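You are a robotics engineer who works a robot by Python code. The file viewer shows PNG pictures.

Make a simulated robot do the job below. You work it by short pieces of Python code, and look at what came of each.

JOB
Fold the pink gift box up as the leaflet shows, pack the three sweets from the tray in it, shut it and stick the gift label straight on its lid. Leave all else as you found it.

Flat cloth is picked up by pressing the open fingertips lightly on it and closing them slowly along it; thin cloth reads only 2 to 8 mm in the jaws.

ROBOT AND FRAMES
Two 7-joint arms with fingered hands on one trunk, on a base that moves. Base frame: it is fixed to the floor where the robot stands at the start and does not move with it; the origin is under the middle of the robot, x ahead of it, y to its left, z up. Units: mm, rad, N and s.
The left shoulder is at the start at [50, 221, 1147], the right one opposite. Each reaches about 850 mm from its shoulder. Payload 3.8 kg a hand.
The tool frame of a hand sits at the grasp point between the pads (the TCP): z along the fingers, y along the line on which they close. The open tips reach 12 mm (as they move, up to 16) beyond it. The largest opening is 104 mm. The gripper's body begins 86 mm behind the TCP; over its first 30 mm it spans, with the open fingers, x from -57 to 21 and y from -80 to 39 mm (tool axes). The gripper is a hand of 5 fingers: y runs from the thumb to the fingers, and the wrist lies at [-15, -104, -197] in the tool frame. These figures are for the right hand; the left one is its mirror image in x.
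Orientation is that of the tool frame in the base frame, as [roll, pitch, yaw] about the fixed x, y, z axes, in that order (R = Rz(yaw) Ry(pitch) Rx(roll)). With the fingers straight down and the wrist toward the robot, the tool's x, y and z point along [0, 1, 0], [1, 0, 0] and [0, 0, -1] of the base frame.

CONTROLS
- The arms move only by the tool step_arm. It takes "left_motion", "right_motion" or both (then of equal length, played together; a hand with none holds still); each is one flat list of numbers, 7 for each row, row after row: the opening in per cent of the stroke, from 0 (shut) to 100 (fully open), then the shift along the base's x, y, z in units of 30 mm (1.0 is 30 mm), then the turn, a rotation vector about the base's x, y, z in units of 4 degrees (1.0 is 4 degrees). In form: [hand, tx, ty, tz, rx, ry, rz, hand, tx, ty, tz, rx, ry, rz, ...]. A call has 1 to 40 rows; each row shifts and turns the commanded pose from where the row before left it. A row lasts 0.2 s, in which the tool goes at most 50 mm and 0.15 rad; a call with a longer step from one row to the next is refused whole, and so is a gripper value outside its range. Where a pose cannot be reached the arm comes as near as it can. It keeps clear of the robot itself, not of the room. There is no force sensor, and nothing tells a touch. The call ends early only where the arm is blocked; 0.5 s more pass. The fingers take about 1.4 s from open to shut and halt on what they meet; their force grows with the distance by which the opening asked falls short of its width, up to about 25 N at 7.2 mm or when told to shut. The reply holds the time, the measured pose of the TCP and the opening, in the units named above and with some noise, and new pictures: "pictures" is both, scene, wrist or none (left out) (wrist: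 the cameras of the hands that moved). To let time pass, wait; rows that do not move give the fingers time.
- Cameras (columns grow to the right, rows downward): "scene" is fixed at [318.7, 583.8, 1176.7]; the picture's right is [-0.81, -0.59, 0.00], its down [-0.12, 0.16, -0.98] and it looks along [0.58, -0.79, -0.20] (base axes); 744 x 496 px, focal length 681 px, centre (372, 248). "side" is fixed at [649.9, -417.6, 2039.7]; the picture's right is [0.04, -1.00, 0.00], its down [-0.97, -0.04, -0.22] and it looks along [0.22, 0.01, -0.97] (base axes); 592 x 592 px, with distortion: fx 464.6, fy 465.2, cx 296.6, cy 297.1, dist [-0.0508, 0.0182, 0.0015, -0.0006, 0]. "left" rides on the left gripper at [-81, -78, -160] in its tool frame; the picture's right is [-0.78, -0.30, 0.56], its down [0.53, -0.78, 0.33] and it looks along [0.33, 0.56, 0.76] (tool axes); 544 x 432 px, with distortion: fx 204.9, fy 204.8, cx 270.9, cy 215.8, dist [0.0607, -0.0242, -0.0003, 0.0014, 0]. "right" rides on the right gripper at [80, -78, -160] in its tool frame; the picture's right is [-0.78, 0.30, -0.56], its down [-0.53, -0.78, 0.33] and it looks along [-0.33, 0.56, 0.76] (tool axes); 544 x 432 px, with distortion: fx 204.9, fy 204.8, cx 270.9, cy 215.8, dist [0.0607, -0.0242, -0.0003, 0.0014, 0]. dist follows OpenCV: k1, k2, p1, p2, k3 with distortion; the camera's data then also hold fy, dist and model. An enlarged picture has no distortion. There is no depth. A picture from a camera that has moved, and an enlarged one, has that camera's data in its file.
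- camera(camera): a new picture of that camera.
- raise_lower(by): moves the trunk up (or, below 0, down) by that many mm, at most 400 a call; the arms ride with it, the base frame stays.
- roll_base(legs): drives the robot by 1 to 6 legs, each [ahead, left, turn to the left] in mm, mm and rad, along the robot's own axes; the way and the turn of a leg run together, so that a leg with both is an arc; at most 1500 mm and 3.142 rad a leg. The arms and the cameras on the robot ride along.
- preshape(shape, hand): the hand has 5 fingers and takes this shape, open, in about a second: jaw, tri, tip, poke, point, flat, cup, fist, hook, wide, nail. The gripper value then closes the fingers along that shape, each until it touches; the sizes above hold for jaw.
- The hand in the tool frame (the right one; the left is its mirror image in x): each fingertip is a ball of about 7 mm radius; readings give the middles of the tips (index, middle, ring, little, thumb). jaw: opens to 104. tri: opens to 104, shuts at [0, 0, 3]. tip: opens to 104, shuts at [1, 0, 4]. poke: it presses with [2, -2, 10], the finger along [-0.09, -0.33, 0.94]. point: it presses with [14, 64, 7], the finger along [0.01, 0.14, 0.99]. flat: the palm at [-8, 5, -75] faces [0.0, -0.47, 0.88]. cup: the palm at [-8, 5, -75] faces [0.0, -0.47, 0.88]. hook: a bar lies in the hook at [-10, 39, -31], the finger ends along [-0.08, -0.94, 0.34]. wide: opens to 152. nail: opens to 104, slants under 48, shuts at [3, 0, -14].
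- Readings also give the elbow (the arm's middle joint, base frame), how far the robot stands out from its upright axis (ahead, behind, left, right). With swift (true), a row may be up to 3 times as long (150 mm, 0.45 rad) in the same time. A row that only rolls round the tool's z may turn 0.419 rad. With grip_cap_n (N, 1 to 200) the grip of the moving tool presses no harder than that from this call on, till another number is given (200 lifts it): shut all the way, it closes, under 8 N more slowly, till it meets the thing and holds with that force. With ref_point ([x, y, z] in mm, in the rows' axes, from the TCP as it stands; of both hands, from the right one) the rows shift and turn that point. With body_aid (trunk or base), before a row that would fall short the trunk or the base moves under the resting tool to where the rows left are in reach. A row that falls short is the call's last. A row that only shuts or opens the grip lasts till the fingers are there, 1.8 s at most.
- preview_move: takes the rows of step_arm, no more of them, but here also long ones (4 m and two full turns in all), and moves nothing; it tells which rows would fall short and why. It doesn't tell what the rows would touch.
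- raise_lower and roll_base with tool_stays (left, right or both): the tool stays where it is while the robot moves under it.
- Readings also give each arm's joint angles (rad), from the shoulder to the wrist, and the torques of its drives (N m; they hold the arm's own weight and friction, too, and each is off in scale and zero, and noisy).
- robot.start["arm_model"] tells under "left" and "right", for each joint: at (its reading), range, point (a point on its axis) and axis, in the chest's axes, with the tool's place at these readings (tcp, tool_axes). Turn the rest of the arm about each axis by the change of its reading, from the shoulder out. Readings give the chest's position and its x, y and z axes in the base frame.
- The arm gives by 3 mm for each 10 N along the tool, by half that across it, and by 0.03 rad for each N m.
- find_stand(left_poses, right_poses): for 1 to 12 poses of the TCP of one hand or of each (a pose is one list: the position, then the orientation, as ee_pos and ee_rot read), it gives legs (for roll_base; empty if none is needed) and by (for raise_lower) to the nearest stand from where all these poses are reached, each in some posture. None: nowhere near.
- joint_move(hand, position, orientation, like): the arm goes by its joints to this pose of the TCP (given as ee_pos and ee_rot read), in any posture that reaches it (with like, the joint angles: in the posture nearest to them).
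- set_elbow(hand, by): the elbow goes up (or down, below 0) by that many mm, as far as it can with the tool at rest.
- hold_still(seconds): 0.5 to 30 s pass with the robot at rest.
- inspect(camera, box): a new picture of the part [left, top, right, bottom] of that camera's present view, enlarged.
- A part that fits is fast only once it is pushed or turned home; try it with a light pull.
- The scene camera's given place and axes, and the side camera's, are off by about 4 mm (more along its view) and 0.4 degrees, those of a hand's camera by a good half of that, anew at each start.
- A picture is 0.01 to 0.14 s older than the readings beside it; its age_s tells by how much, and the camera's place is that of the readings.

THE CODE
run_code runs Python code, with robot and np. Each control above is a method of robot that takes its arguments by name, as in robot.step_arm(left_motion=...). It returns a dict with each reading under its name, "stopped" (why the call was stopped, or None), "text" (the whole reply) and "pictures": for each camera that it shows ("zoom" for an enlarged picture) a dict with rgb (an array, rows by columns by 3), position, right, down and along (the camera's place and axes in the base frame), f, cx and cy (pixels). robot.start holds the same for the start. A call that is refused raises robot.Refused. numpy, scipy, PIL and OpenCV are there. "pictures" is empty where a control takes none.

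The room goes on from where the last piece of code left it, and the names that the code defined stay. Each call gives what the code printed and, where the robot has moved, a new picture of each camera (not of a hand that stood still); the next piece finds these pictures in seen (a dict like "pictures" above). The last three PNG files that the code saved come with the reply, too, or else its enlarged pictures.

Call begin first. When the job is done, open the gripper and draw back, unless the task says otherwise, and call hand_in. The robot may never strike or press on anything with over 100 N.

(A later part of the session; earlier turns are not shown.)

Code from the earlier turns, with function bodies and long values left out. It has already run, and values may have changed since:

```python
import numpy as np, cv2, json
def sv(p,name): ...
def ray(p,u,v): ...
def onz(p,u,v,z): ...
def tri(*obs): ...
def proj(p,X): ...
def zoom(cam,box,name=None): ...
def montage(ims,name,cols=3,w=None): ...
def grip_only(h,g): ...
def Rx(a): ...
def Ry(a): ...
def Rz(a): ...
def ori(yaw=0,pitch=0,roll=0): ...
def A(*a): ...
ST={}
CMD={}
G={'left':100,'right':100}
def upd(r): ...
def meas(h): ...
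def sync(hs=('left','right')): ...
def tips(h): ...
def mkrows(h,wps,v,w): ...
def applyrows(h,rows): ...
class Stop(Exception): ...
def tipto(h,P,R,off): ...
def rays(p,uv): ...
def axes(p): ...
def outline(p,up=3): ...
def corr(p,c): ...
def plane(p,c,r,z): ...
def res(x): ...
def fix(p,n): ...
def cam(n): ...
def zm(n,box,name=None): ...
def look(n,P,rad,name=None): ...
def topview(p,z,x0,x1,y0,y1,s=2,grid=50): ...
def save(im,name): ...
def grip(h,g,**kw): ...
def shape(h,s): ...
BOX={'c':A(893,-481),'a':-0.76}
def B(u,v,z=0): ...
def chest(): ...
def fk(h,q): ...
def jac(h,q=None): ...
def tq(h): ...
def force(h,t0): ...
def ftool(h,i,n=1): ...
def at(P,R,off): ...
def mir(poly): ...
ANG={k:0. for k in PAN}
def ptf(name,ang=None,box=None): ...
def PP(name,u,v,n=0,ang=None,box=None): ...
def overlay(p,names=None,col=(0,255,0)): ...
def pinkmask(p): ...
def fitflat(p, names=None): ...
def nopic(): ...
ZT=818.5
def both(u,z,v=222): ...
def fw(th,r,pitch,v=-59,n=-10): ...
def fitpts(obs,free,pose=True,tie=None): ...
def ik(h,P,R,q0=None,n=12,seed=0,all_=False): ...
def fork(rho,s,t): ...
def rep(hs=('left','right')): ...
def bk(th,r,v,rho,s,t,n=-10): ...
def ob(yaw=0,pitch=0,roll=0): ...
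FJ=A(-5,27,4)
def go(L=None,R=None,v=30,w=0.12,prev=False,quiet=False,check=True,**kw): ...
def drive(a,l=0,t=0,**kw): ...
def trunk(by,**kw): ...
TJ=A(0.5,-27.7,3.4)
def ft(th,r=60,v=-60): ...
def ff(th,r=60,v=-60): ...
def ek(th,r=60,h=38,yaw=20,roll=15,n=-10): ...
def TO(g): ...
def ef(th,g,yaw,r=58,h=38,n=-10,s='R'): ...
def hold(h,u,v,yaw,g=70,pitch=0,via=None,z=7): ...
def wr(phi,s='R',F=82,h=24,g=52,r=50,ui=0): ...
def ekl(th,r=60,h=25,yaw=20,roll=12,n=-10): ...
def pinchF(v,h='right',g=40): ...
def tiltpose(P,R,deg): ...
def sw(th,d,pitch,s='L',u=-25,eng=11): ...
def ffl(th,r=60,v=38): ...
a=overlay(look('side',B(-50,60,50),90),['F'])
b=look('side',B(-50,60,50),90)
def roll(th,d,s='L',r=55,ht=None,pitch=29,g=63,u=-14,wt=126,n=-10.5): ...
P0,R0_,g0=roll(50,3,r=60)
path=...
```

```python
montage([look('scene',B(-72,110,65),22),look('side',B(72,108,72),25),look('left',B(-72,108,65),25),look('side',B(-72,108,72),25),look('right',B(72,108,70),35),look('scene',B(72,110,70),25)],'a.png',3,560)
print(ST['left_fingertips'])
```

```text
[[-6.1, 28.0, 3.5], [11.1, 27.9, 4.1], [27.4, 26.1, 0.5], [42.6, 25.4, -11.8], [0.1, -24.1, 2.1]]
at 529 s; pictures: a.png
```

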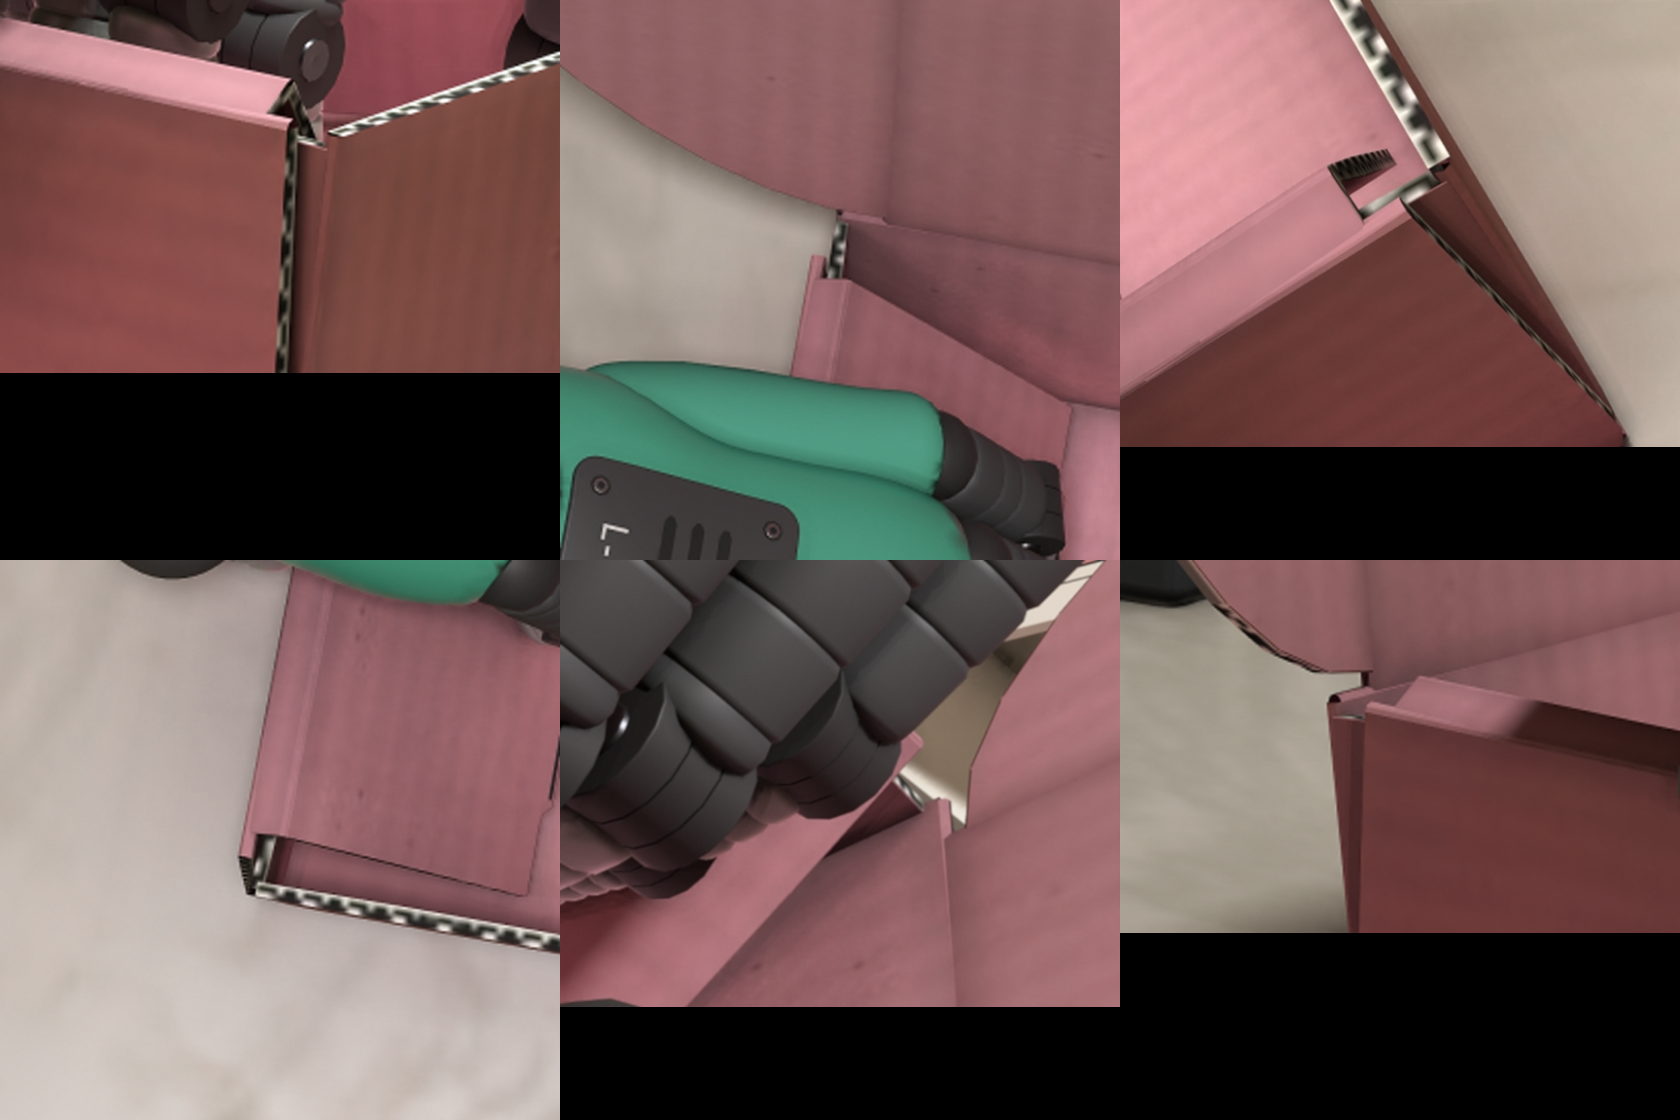

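```python
go(L=[roll(90,70,r=51,ht=36,wt=128),roll(90,62,r=52,ht=39,wt=128),roll(90,55,r=53,ht=43,wt=127),1],v=7,w=0.08)
p,R=CMD['right']
P1,R1=bk(72,85,-103,78,8,24)
go(R=[(p+A(0,0,100),R,40),(B(-20,-230,150),ob(70,20)),(P1+Rz(BOX['a'])@A(0,-95,40),R1)],v=22,w=0.1,quiet=True)
go(R=[(P1,R1),1],v=12)
ANG.update(rL=55,iL=55,K=83)
b=look('side',B(20,0,50),200)
montage([overlay(b,['oL','iL','F','K','base','lid']),cam('right')],'a.png',2)
```

```text
L [ 828.8 -407.7  880.4] err [ 2.  -0.1  2. ] [-0.3 -0.2 -0.2] w 59.8 q [1.1, 0.2, -1.19, 1.04, 1.92, -1.01, -1.27] el [ 613.  -36. 1067.]
R [ 898.1 -609.8  914.5] err [-1.9  1.5  1.2] [-0.4 -0.3 -0.1] w 39.3 q [0.37, 0.94, -0.32, 1.35, 1.98, -0.72, 0.23] el [ 438. -739. 1046.]
at 540 s; pictures: scene, right, left, side, a.png
```

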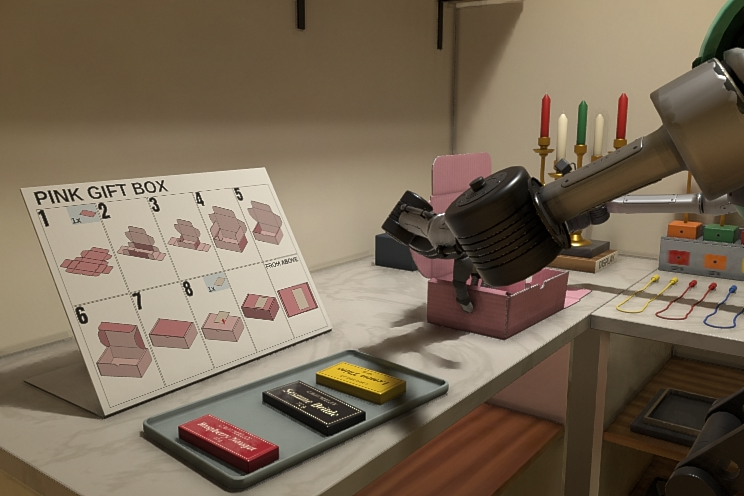

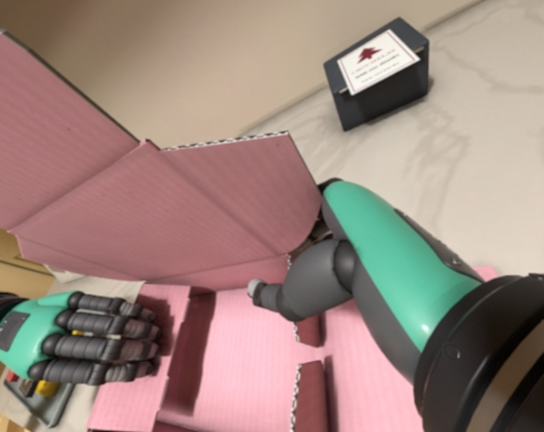

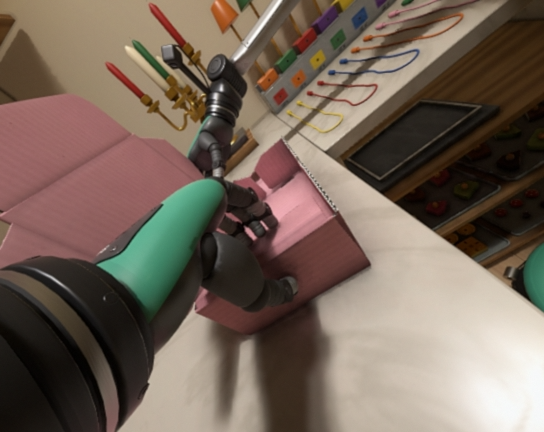

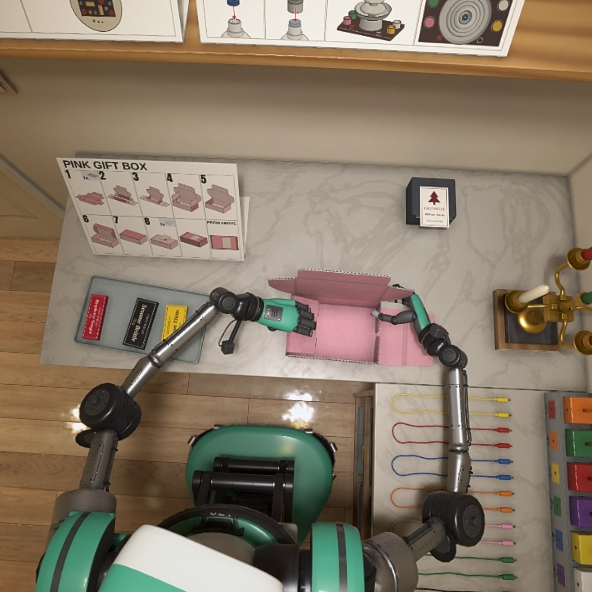

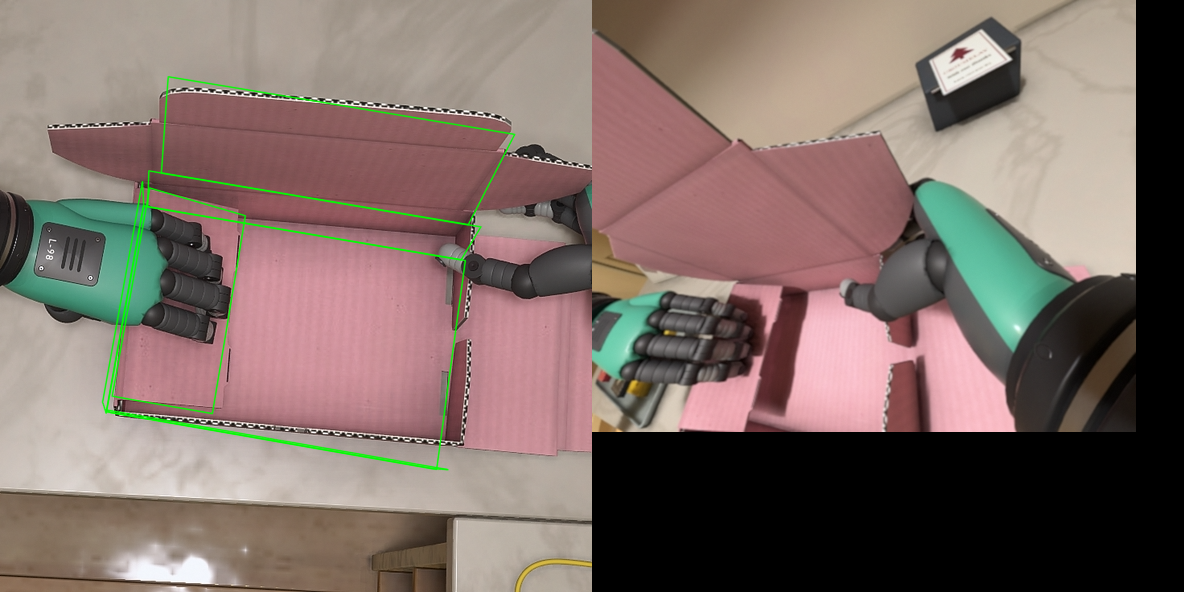

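```python
fitpts([(b,'base',(39.5,-109.5),(449,282)),(b,'base',(-39.5,-109.5),(444,393)),(b,'F',(-147,113),(116,414)),(b,'F',(-147,-113),(462,443)),(b,'K',(147.5,-113),(473,212)),(b,'lid',(292.5,104.5),(151,121)),(b,'lid',(292.5,-104.5),(506,153)),(b,'oL',(75.5,188),(139,183)),(b,'oR',(-75.5,-188),(557,456))],['K','F','lid'])
def inbox(P): return (Rz(-BOX['a'])@(np.array(P)-B(0,0,0)).T).T
print(inbox(tips('right')),inbox(tips('left')))
montage([overlay(b,['oL','iL','F','K','base','lid']),look('scene',B(72,110,60),40)],'a.png',2)
```

```text
box [ 836.6 -504.6] -2.9 {'K': 89.6, 'F': 85.3, 'lid': -1.2} res [0.7 0.4 1.7 1.2 1.5 0.7 1.3 2.2 1.7]
[[  94.  -101.5   95. ]
 [  91.7 -108.2   80.9]
 [  89.3 -117.2   66.5]
 [  85.7 -136.5   59. ]
 [  39.8  -92.8   98.1]] [[-22.3  65.1  68.6]
 [ -5.5  63.3  69. ]
 [ 12.1  67.6  71.1]
 [ 27.5  68.7  83.1]
 [-11.  125.   46.9]]
at 540 s; pictures: a.png
```

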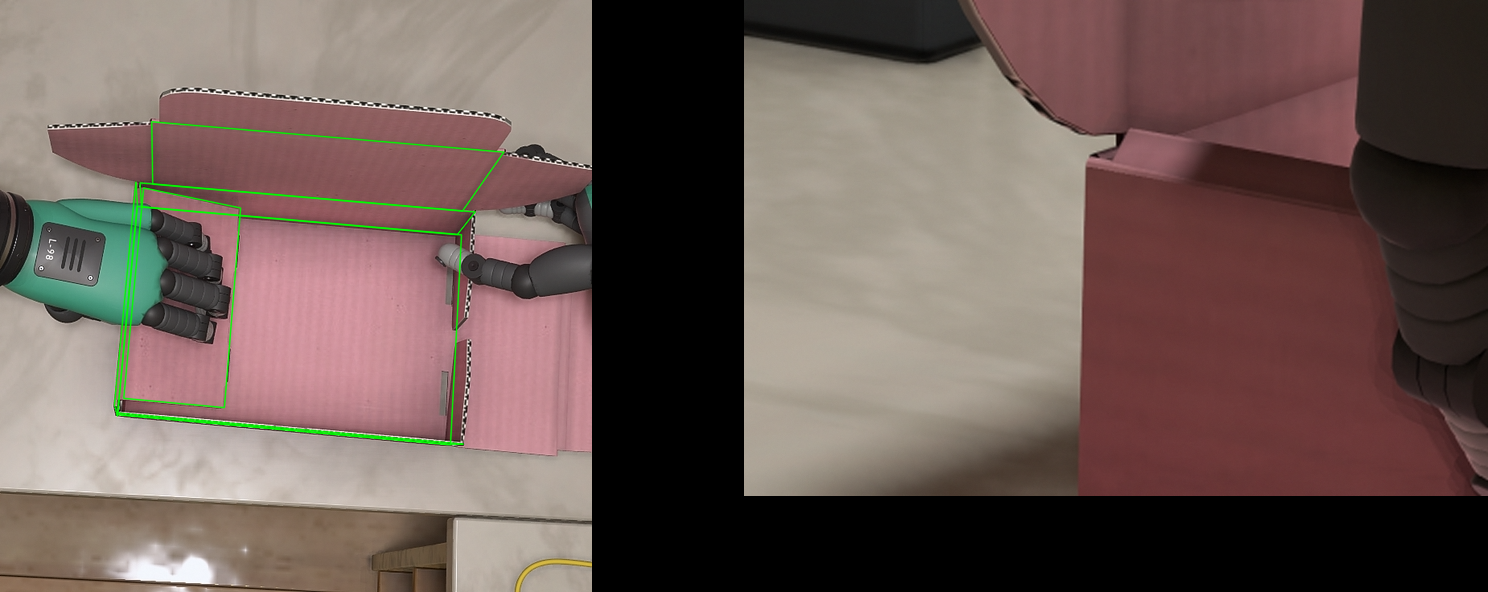

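```python
def roll(th,d,s='L',r=55,ht=None,pitch=29,g=63,u=-14,wt=126,n=-10.5,dy=3):
    sg=1 if s=='L' else -1
    Pf=PP('i'+s,0,sg*(195+r),n,{'o'+s:th,'r'+s:d,'i'+s:d},{'c':A(0,0),'a':0}); wf,hf=sg*Pf[1],Pf[2]-ZT
    if ht is not None:
        D=np.hypot(wt-wf,hf-ht); g=max(0,(D-14)/1.04); pitch=np.degrees(np.arctan2(hf-ht,wt-wf))
    R=ob(-(90+dy)*sg,pitch)
    return (at(B(u,sg*wf,hf),R,A(0,7+.52*g,4)),R,float(g))
path=[roll(90,60,r=53,ht=41),roll(90,66,r=52,ht=37),roll(90,71,r=51,ht=34),roll(90,76,r=50,ht=31),roll(90,80,r=50,ht=28)]
go(L=path+[2],v=7,w=0.08)
ANG.update(oL=90,rL=80,iL=80)
print(inbox(tips('left'))[[1,4]],G)
montage([overlay(look('side',B(0,40,50),170),['oL','iL','F','base']),overlay(cam('right'),['oL','iL']),look('scene',B(-72,110,65),22),look('scene',B(72,110,65),22)],'a.png',2,560)
```

```text
L [ 829.6 -403.3  855.4] err [ 0.4 -3.6  3.3] [ 0.  -0.2 -0.3] w 21.5 q [1.2, 0.14, -1.36, 1.03, 1.72, -1.01, -1.02] el [ 624.  -55. 1090.]
[[ -2.2  83.2  35. ]
 [-11.4 118.2  32.6]] {'left': 28.833715989880687, 'right': 40}
at 543 s; pictures: scene, left, side, a.png
```

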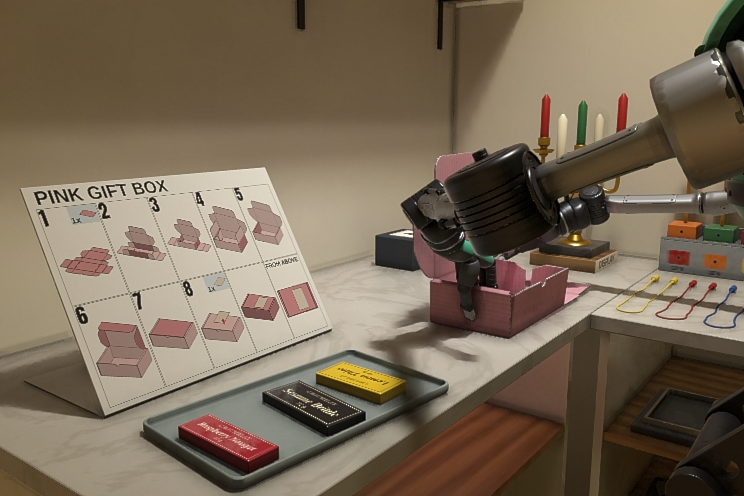

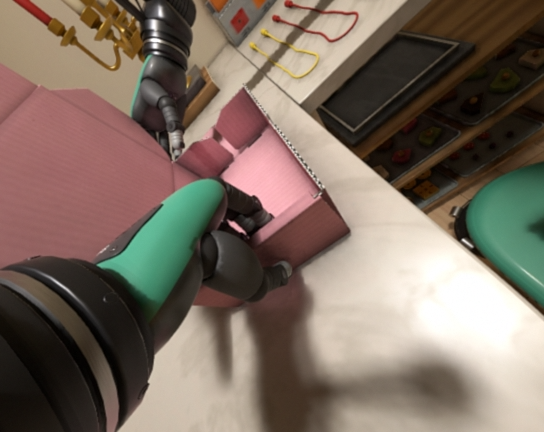

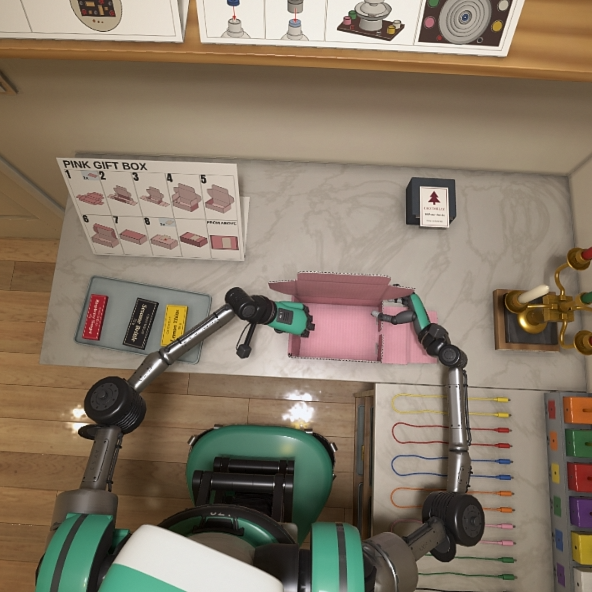

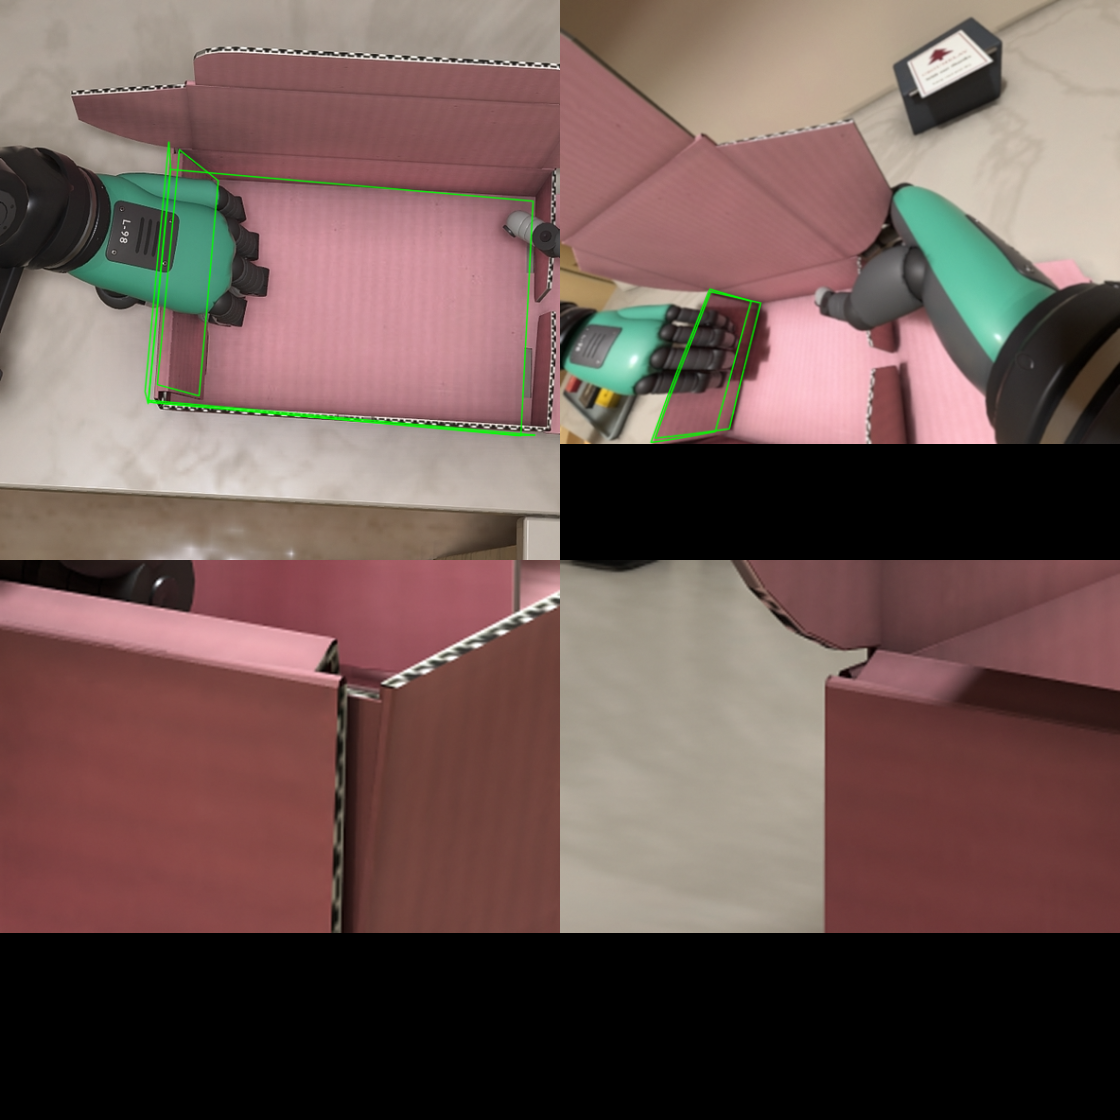

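```python
BOX['c']=A(837,-511); BOX['a']=-1.6
print(inbox(tips('left'))[[1,4]])
go(L=[roll(90,85,r=50,ht=26,dy=4.5),roll(90,90,r=50,ht=24,dy=4.5),3],v=5,w=0.08)
print(inbox(tips('left'))[[1,4]],G)
print(grip('left',0)); go(L=[5]); print(inbox(tips('left')))
ANG.update(oL=90,rL=90,iL=90)
montage([overlay(look('side',B(0,40,50),170),['oL','iL','F','base']),look('right',B(0,105,20),80),look('scene',B(-72,110,65),22),look('scene',B(72,110,65),22)],'a.png',2,560)
```

```text
[[ -0.8  89.6  35. ]
 [ -9.2 124.8  32.6]]
L [ 828.3 -401.2  848.2] err [ 1.1 -2.7  2. ] [-0.1 -0.1 -0.1] w 14.5 q [1.24, 0.11, -1.41, 1.02, 1.66, -1.03, -0.95] el [ 633.  -64. 1099.]
[[ -1.4  96.3  27.8]
 [-11.8 118.6  28.6]] {'left': 12.98513949899054, 'right': 40}
8.9
L [ 828.5 -400.7  847.6] err [ 1.3 -2.2  1.4] [-0.2 -0.3 -0. ] w 8.9 q [1.24, 0.11, -1.41, 1.02, 1.66, -1.03, -0.94] el [ 633.  -64. 1098.]
[[-20.2  99.8  25.9]
 [ -1.9  99.7  25.6]
 [ 14.7 100.1  29.9]
 [ 30.6  96.7  41.4]
 [-11.9 117.9  27.8]]
at 547 s; pictures: scene, left, side, a.png
```

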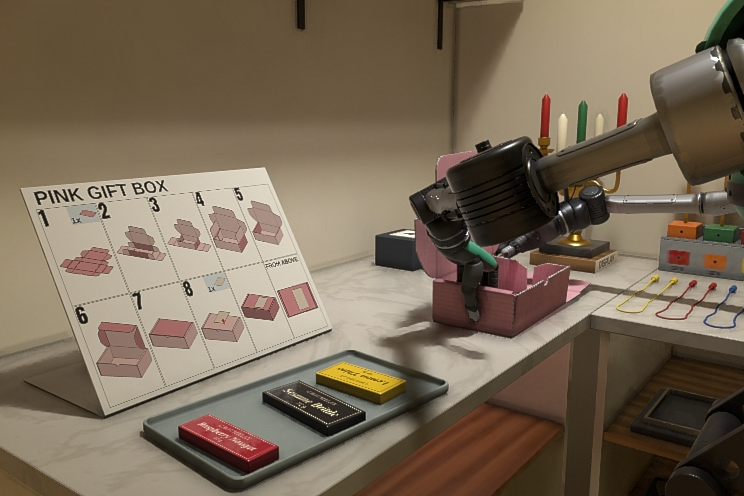

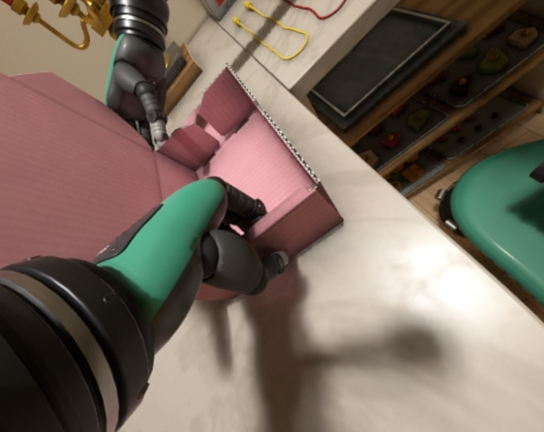

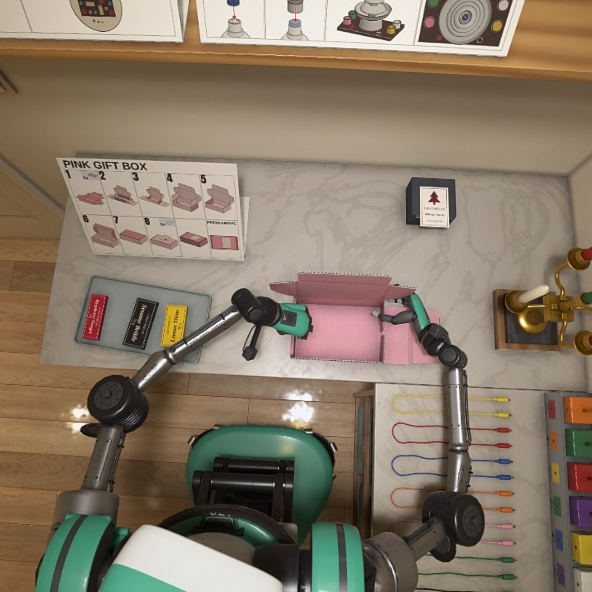

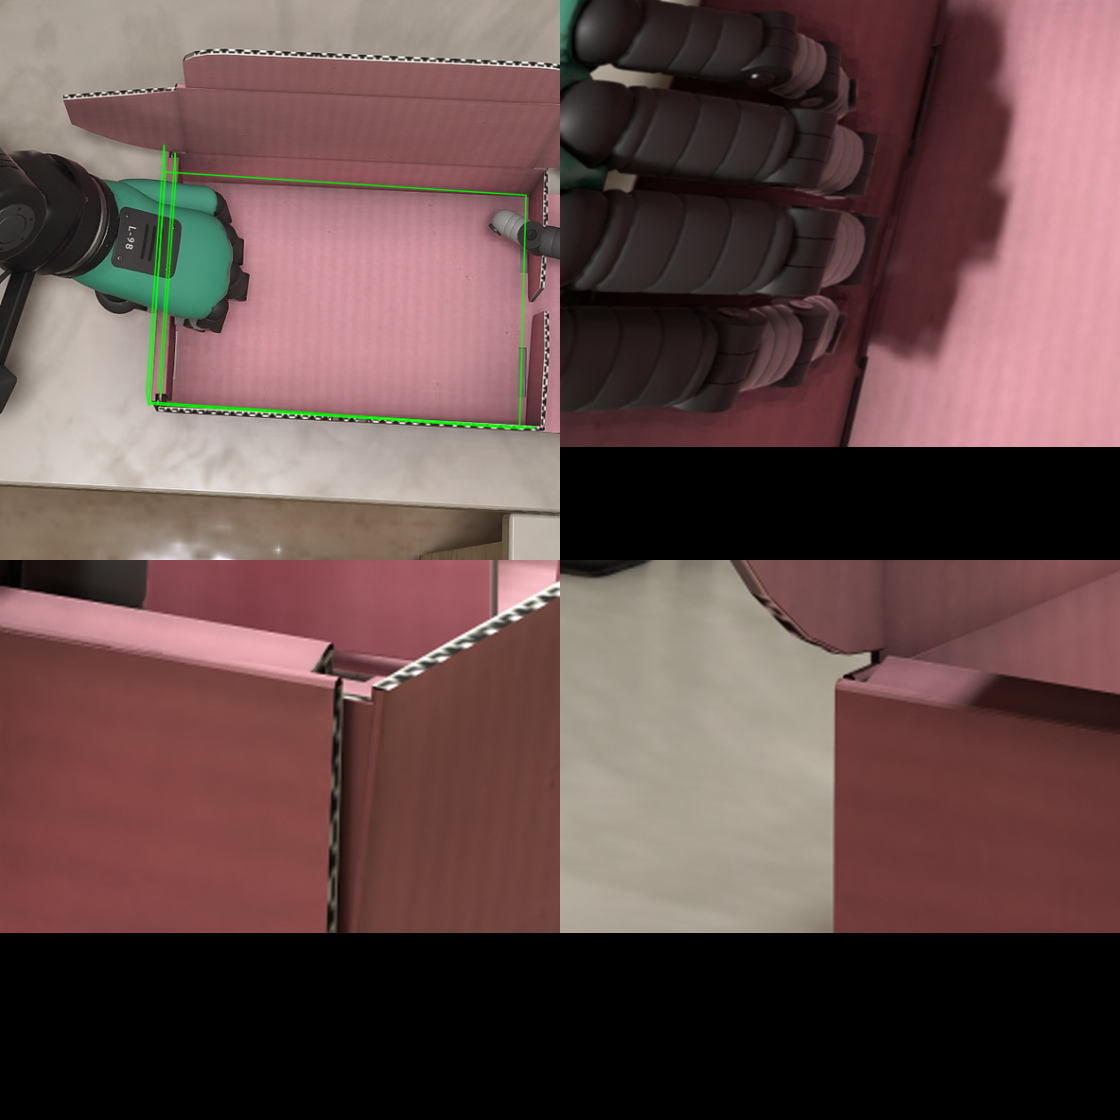

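```python
go(L=[10],quiet=True)
grip('left',25); go(L=[3],quiet=True); grip('left',45); go(L=[5])
p,R=CMD['left']
montage([overlay(look('side',B(0,40,50),170),['base']),look('right',B(0,105,20),80),look('scene',B(-72,110,45),45),look('left',B(-50,108,40),60)],'a.png',2,560)
```

```text
L [ 827.4 -400.2  847.9] err [ 0.2 -1.7  1.7] [-0.1 -0.2 -0.2] w 47.4 q [1.24, 0.11, -1.41, 1.02, 1.66, -1.03, -0.94] el [ 630.  -61. 1097.]
at 554 s; pictures: scene, left, side, a.png
```

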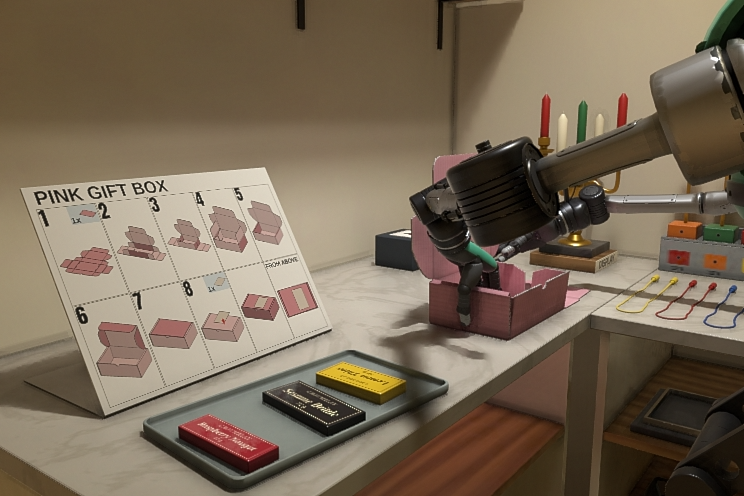

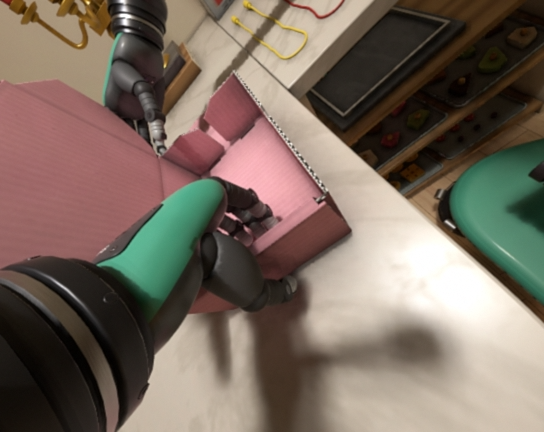

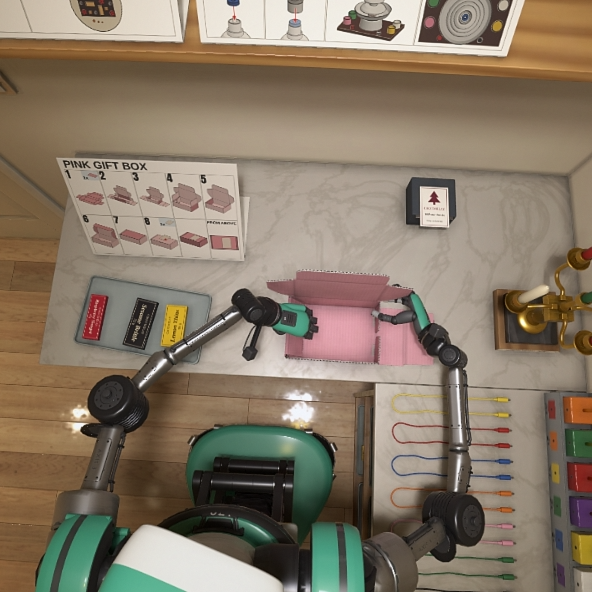

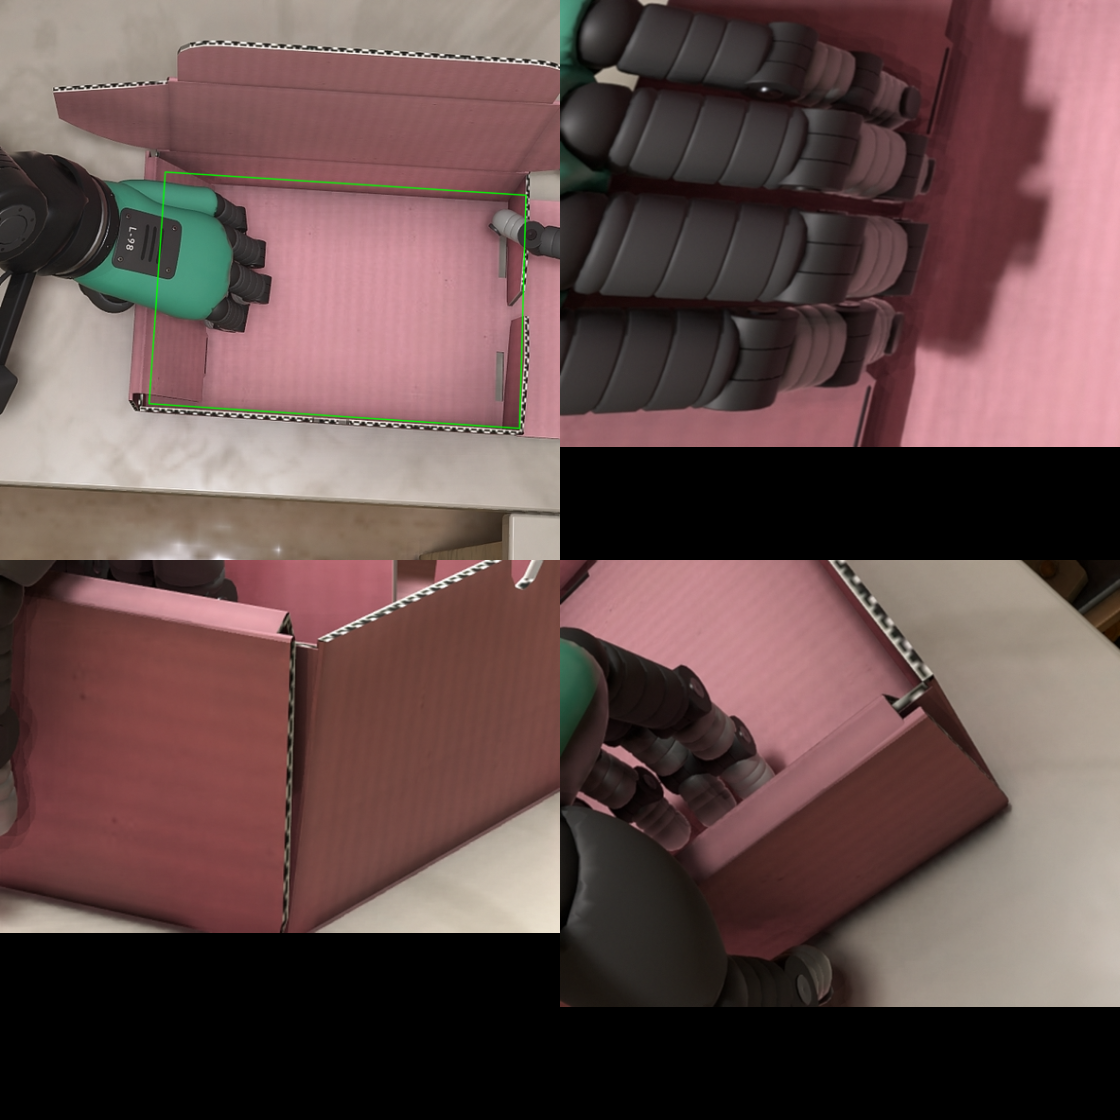

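```python
p,R=CMD['right']
go(R=[(p+A(8,0,0),R),(p+A(8,-95,40),R),(B(-90,-200,150),ob(50,10))],v=15,w=0.1,quiet=True)
b=look('side',B(0,0,50),190)
montage([b,look('scene',B(0,110,45),70)],'a.png',2)
```

```text
at 559 s; pictures: scene, right, side, a.png
```

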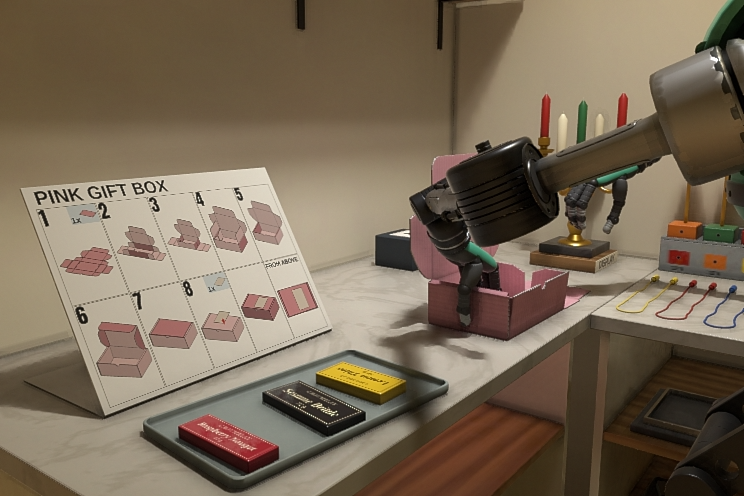

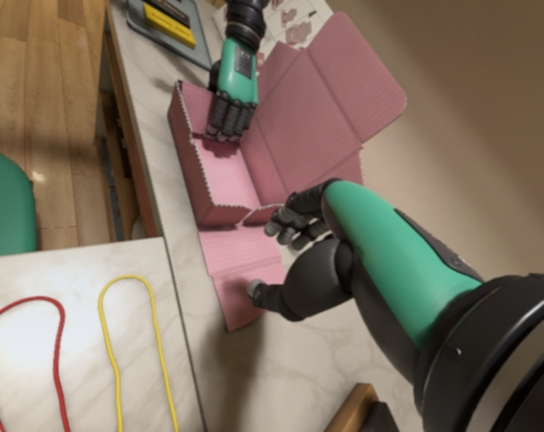

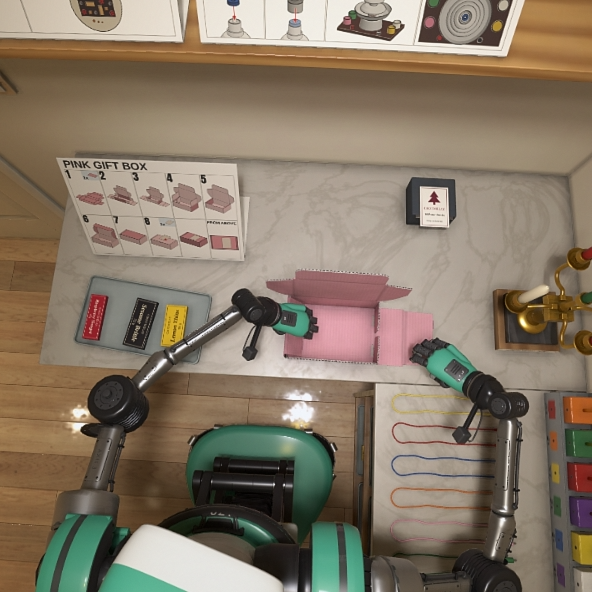

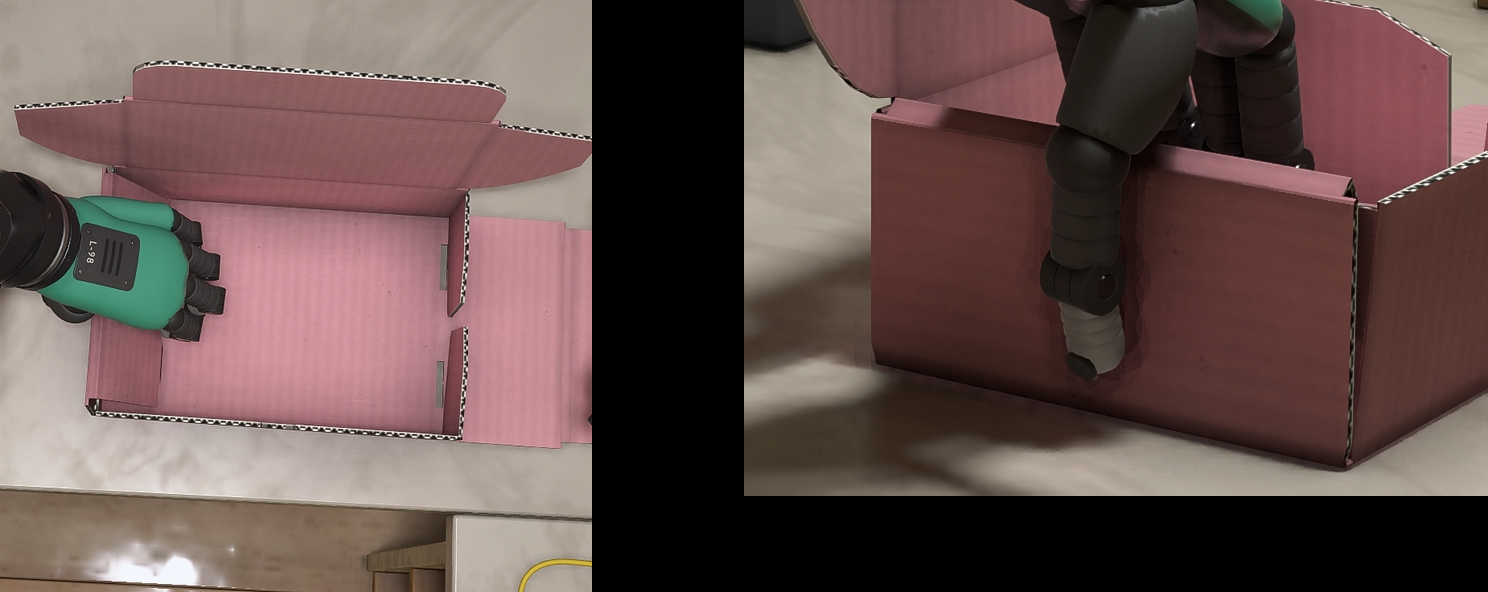

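```python
fitpts([(b,'base',(39.5,-109.5),(444,267)),(b,'base',(-39.5,-109.5),(440,385)),(b,'F',(-147,113),(94,413)),(b,'F',(-147,-113),(462,438)),(b,'K',(147.5,-113),(469,190)),(b,'lid',(292.5,104.5),(124,97)),(b,'lid',(292.5,-104.5),(500,124)),(b,'K',(147.5,113),(110,166)),(b,'oR',(-75.5,-188),(560,448))],['K','F','lid'])
def ft(th,r=60,v=-20,yaw=15):
    R=ob(yaw,-8); return (at(PP('F',-74.5-r,v,-10,{'F':th}),R,TJ),R)
P0,R0_=ft(74)
go(R=[(P0+A(0,0,70),R0_,40),(P0,R0_)],v=18,quiet=True)
go(R=[ft(82),ft(88),ft(92),3],v=3)
ANG['F']=90
b=look('side',B(0,0,50),190)
montage([overlay(b,['base','F','K']),look('scene',B(0,110,45),70)],'a.png',2)
```

```text
box [ 833.2 -501.5] -1.7 {'K': 88.5, 'F': 85.6, 'lid': -0.9} res [0.3 0.2 0.6 0.3 0.1 0.8 1.2 1.9 1.1]
R [ 777.  -511.5  880.3] err [-0.6  1.6  0.5] [-0.2 -0.5  0.5] w 41.0 q [-0.93, 2.2, 0.52, 2.07, 1.0, -0.6, 1.15] el [ 526. -735. 1284.]
at 565 s; pictures: scene, right, side, a.png
```

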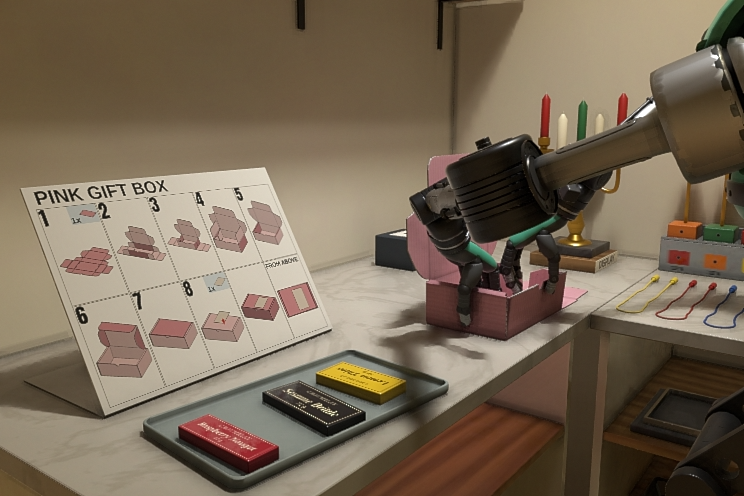

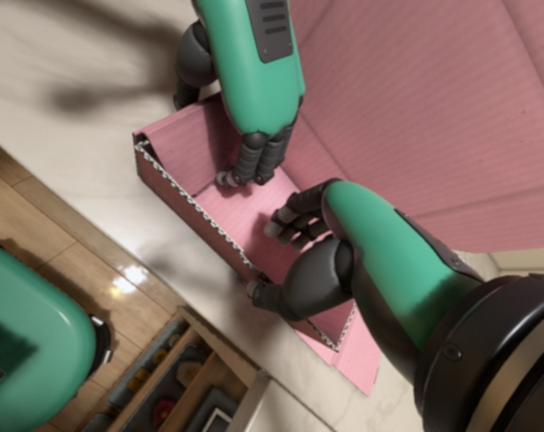

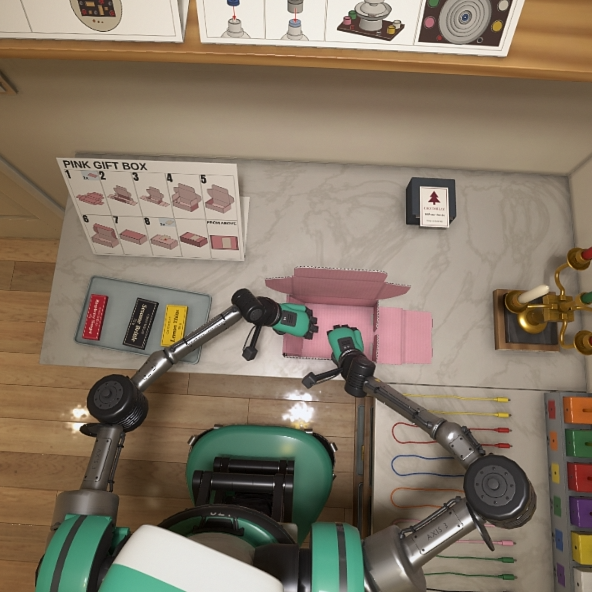

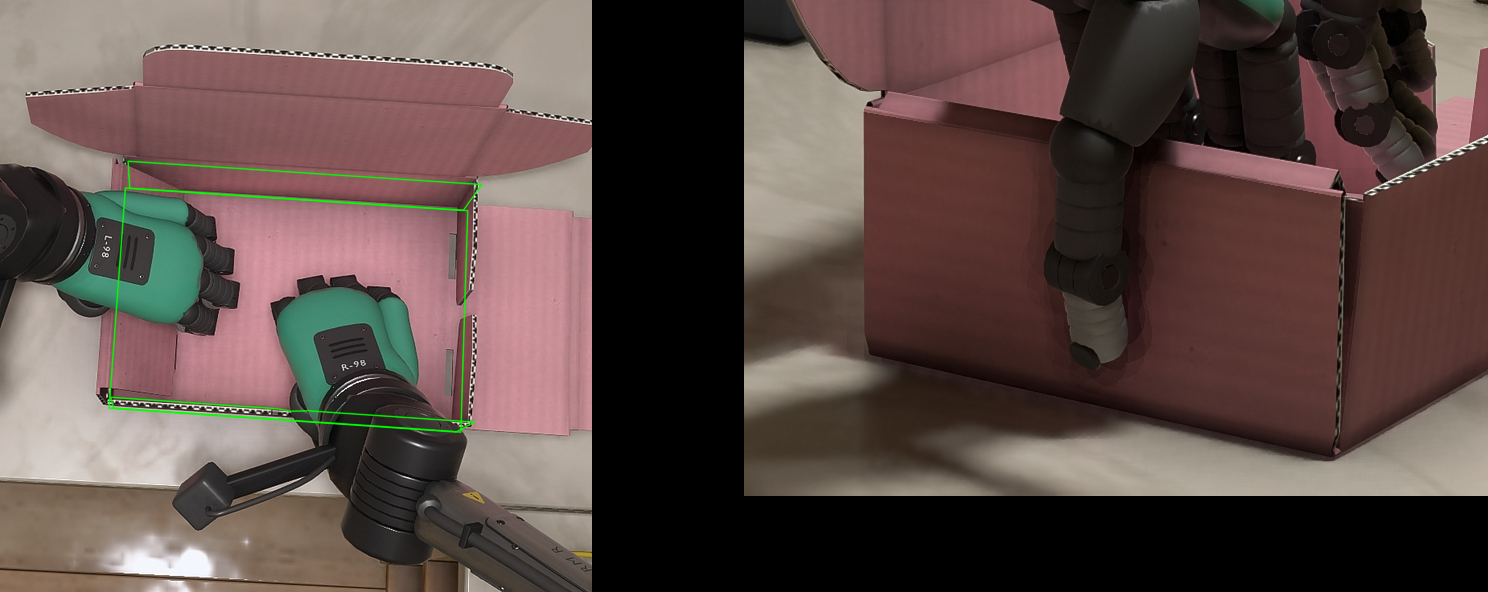

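```python
p,R=CMD['right']; go(R=[(p+A(-15,0,0),R),(p+A(-15,0,70),R),(p+A(-15,-70,90),R)],v=15,quiet=True)
p,R=CMD['left']
go(L=[(p+A(3,0,2),R,30),2,(None,None,18),2,(None,None,0),6],quiet=True); print(ST['left_gripper_width'],inbox(tips('left'))[[0,1,4]])
ims=[look('scene',B(-72,110,65),22)]
p,R=CMD['left']; T=p+R@A(0,-12,3)
Q=R@Rx(-12)
print((Q@A(0,12,4))[2]-(Q@A(0,-12,3))[2])
go(L=[(T-Q@A(0,-12,3)+A(0,0,-5),Q),4],v=2,w=0.04); print(ST['left_gripper_width'],inbox(tips('left'))[[0,1,4]])
ims.append(look('scene',B(-72,110,65),22)); ims.append(look('right',B(0,105,20),90))
montage(ims,'a.png',3,560)
```

```text
12.4 [[-11.7  89.8  27.3]
 [  4.9  88.5  26.8]
 [ -6.4 106.8  29.6]]
3.5805329476507737
L [ 830.8 -399.2  846.8] err [ 0.5 -1.5  1.1] [ 0.1 -0.1 -0.2] w 11.1 q [1.14, 0.17, -1.3, 1.02, 1.8, -0.98, -1.15] el [ 619.  -46. 1074.]
11.1 [[-11.5  90.7  28.1]
 [  4.4  90.4  28.4]
 [ -4.6 109.2  25.7]]
at 573 s; pictures: scene, right, left, side, a.png
```

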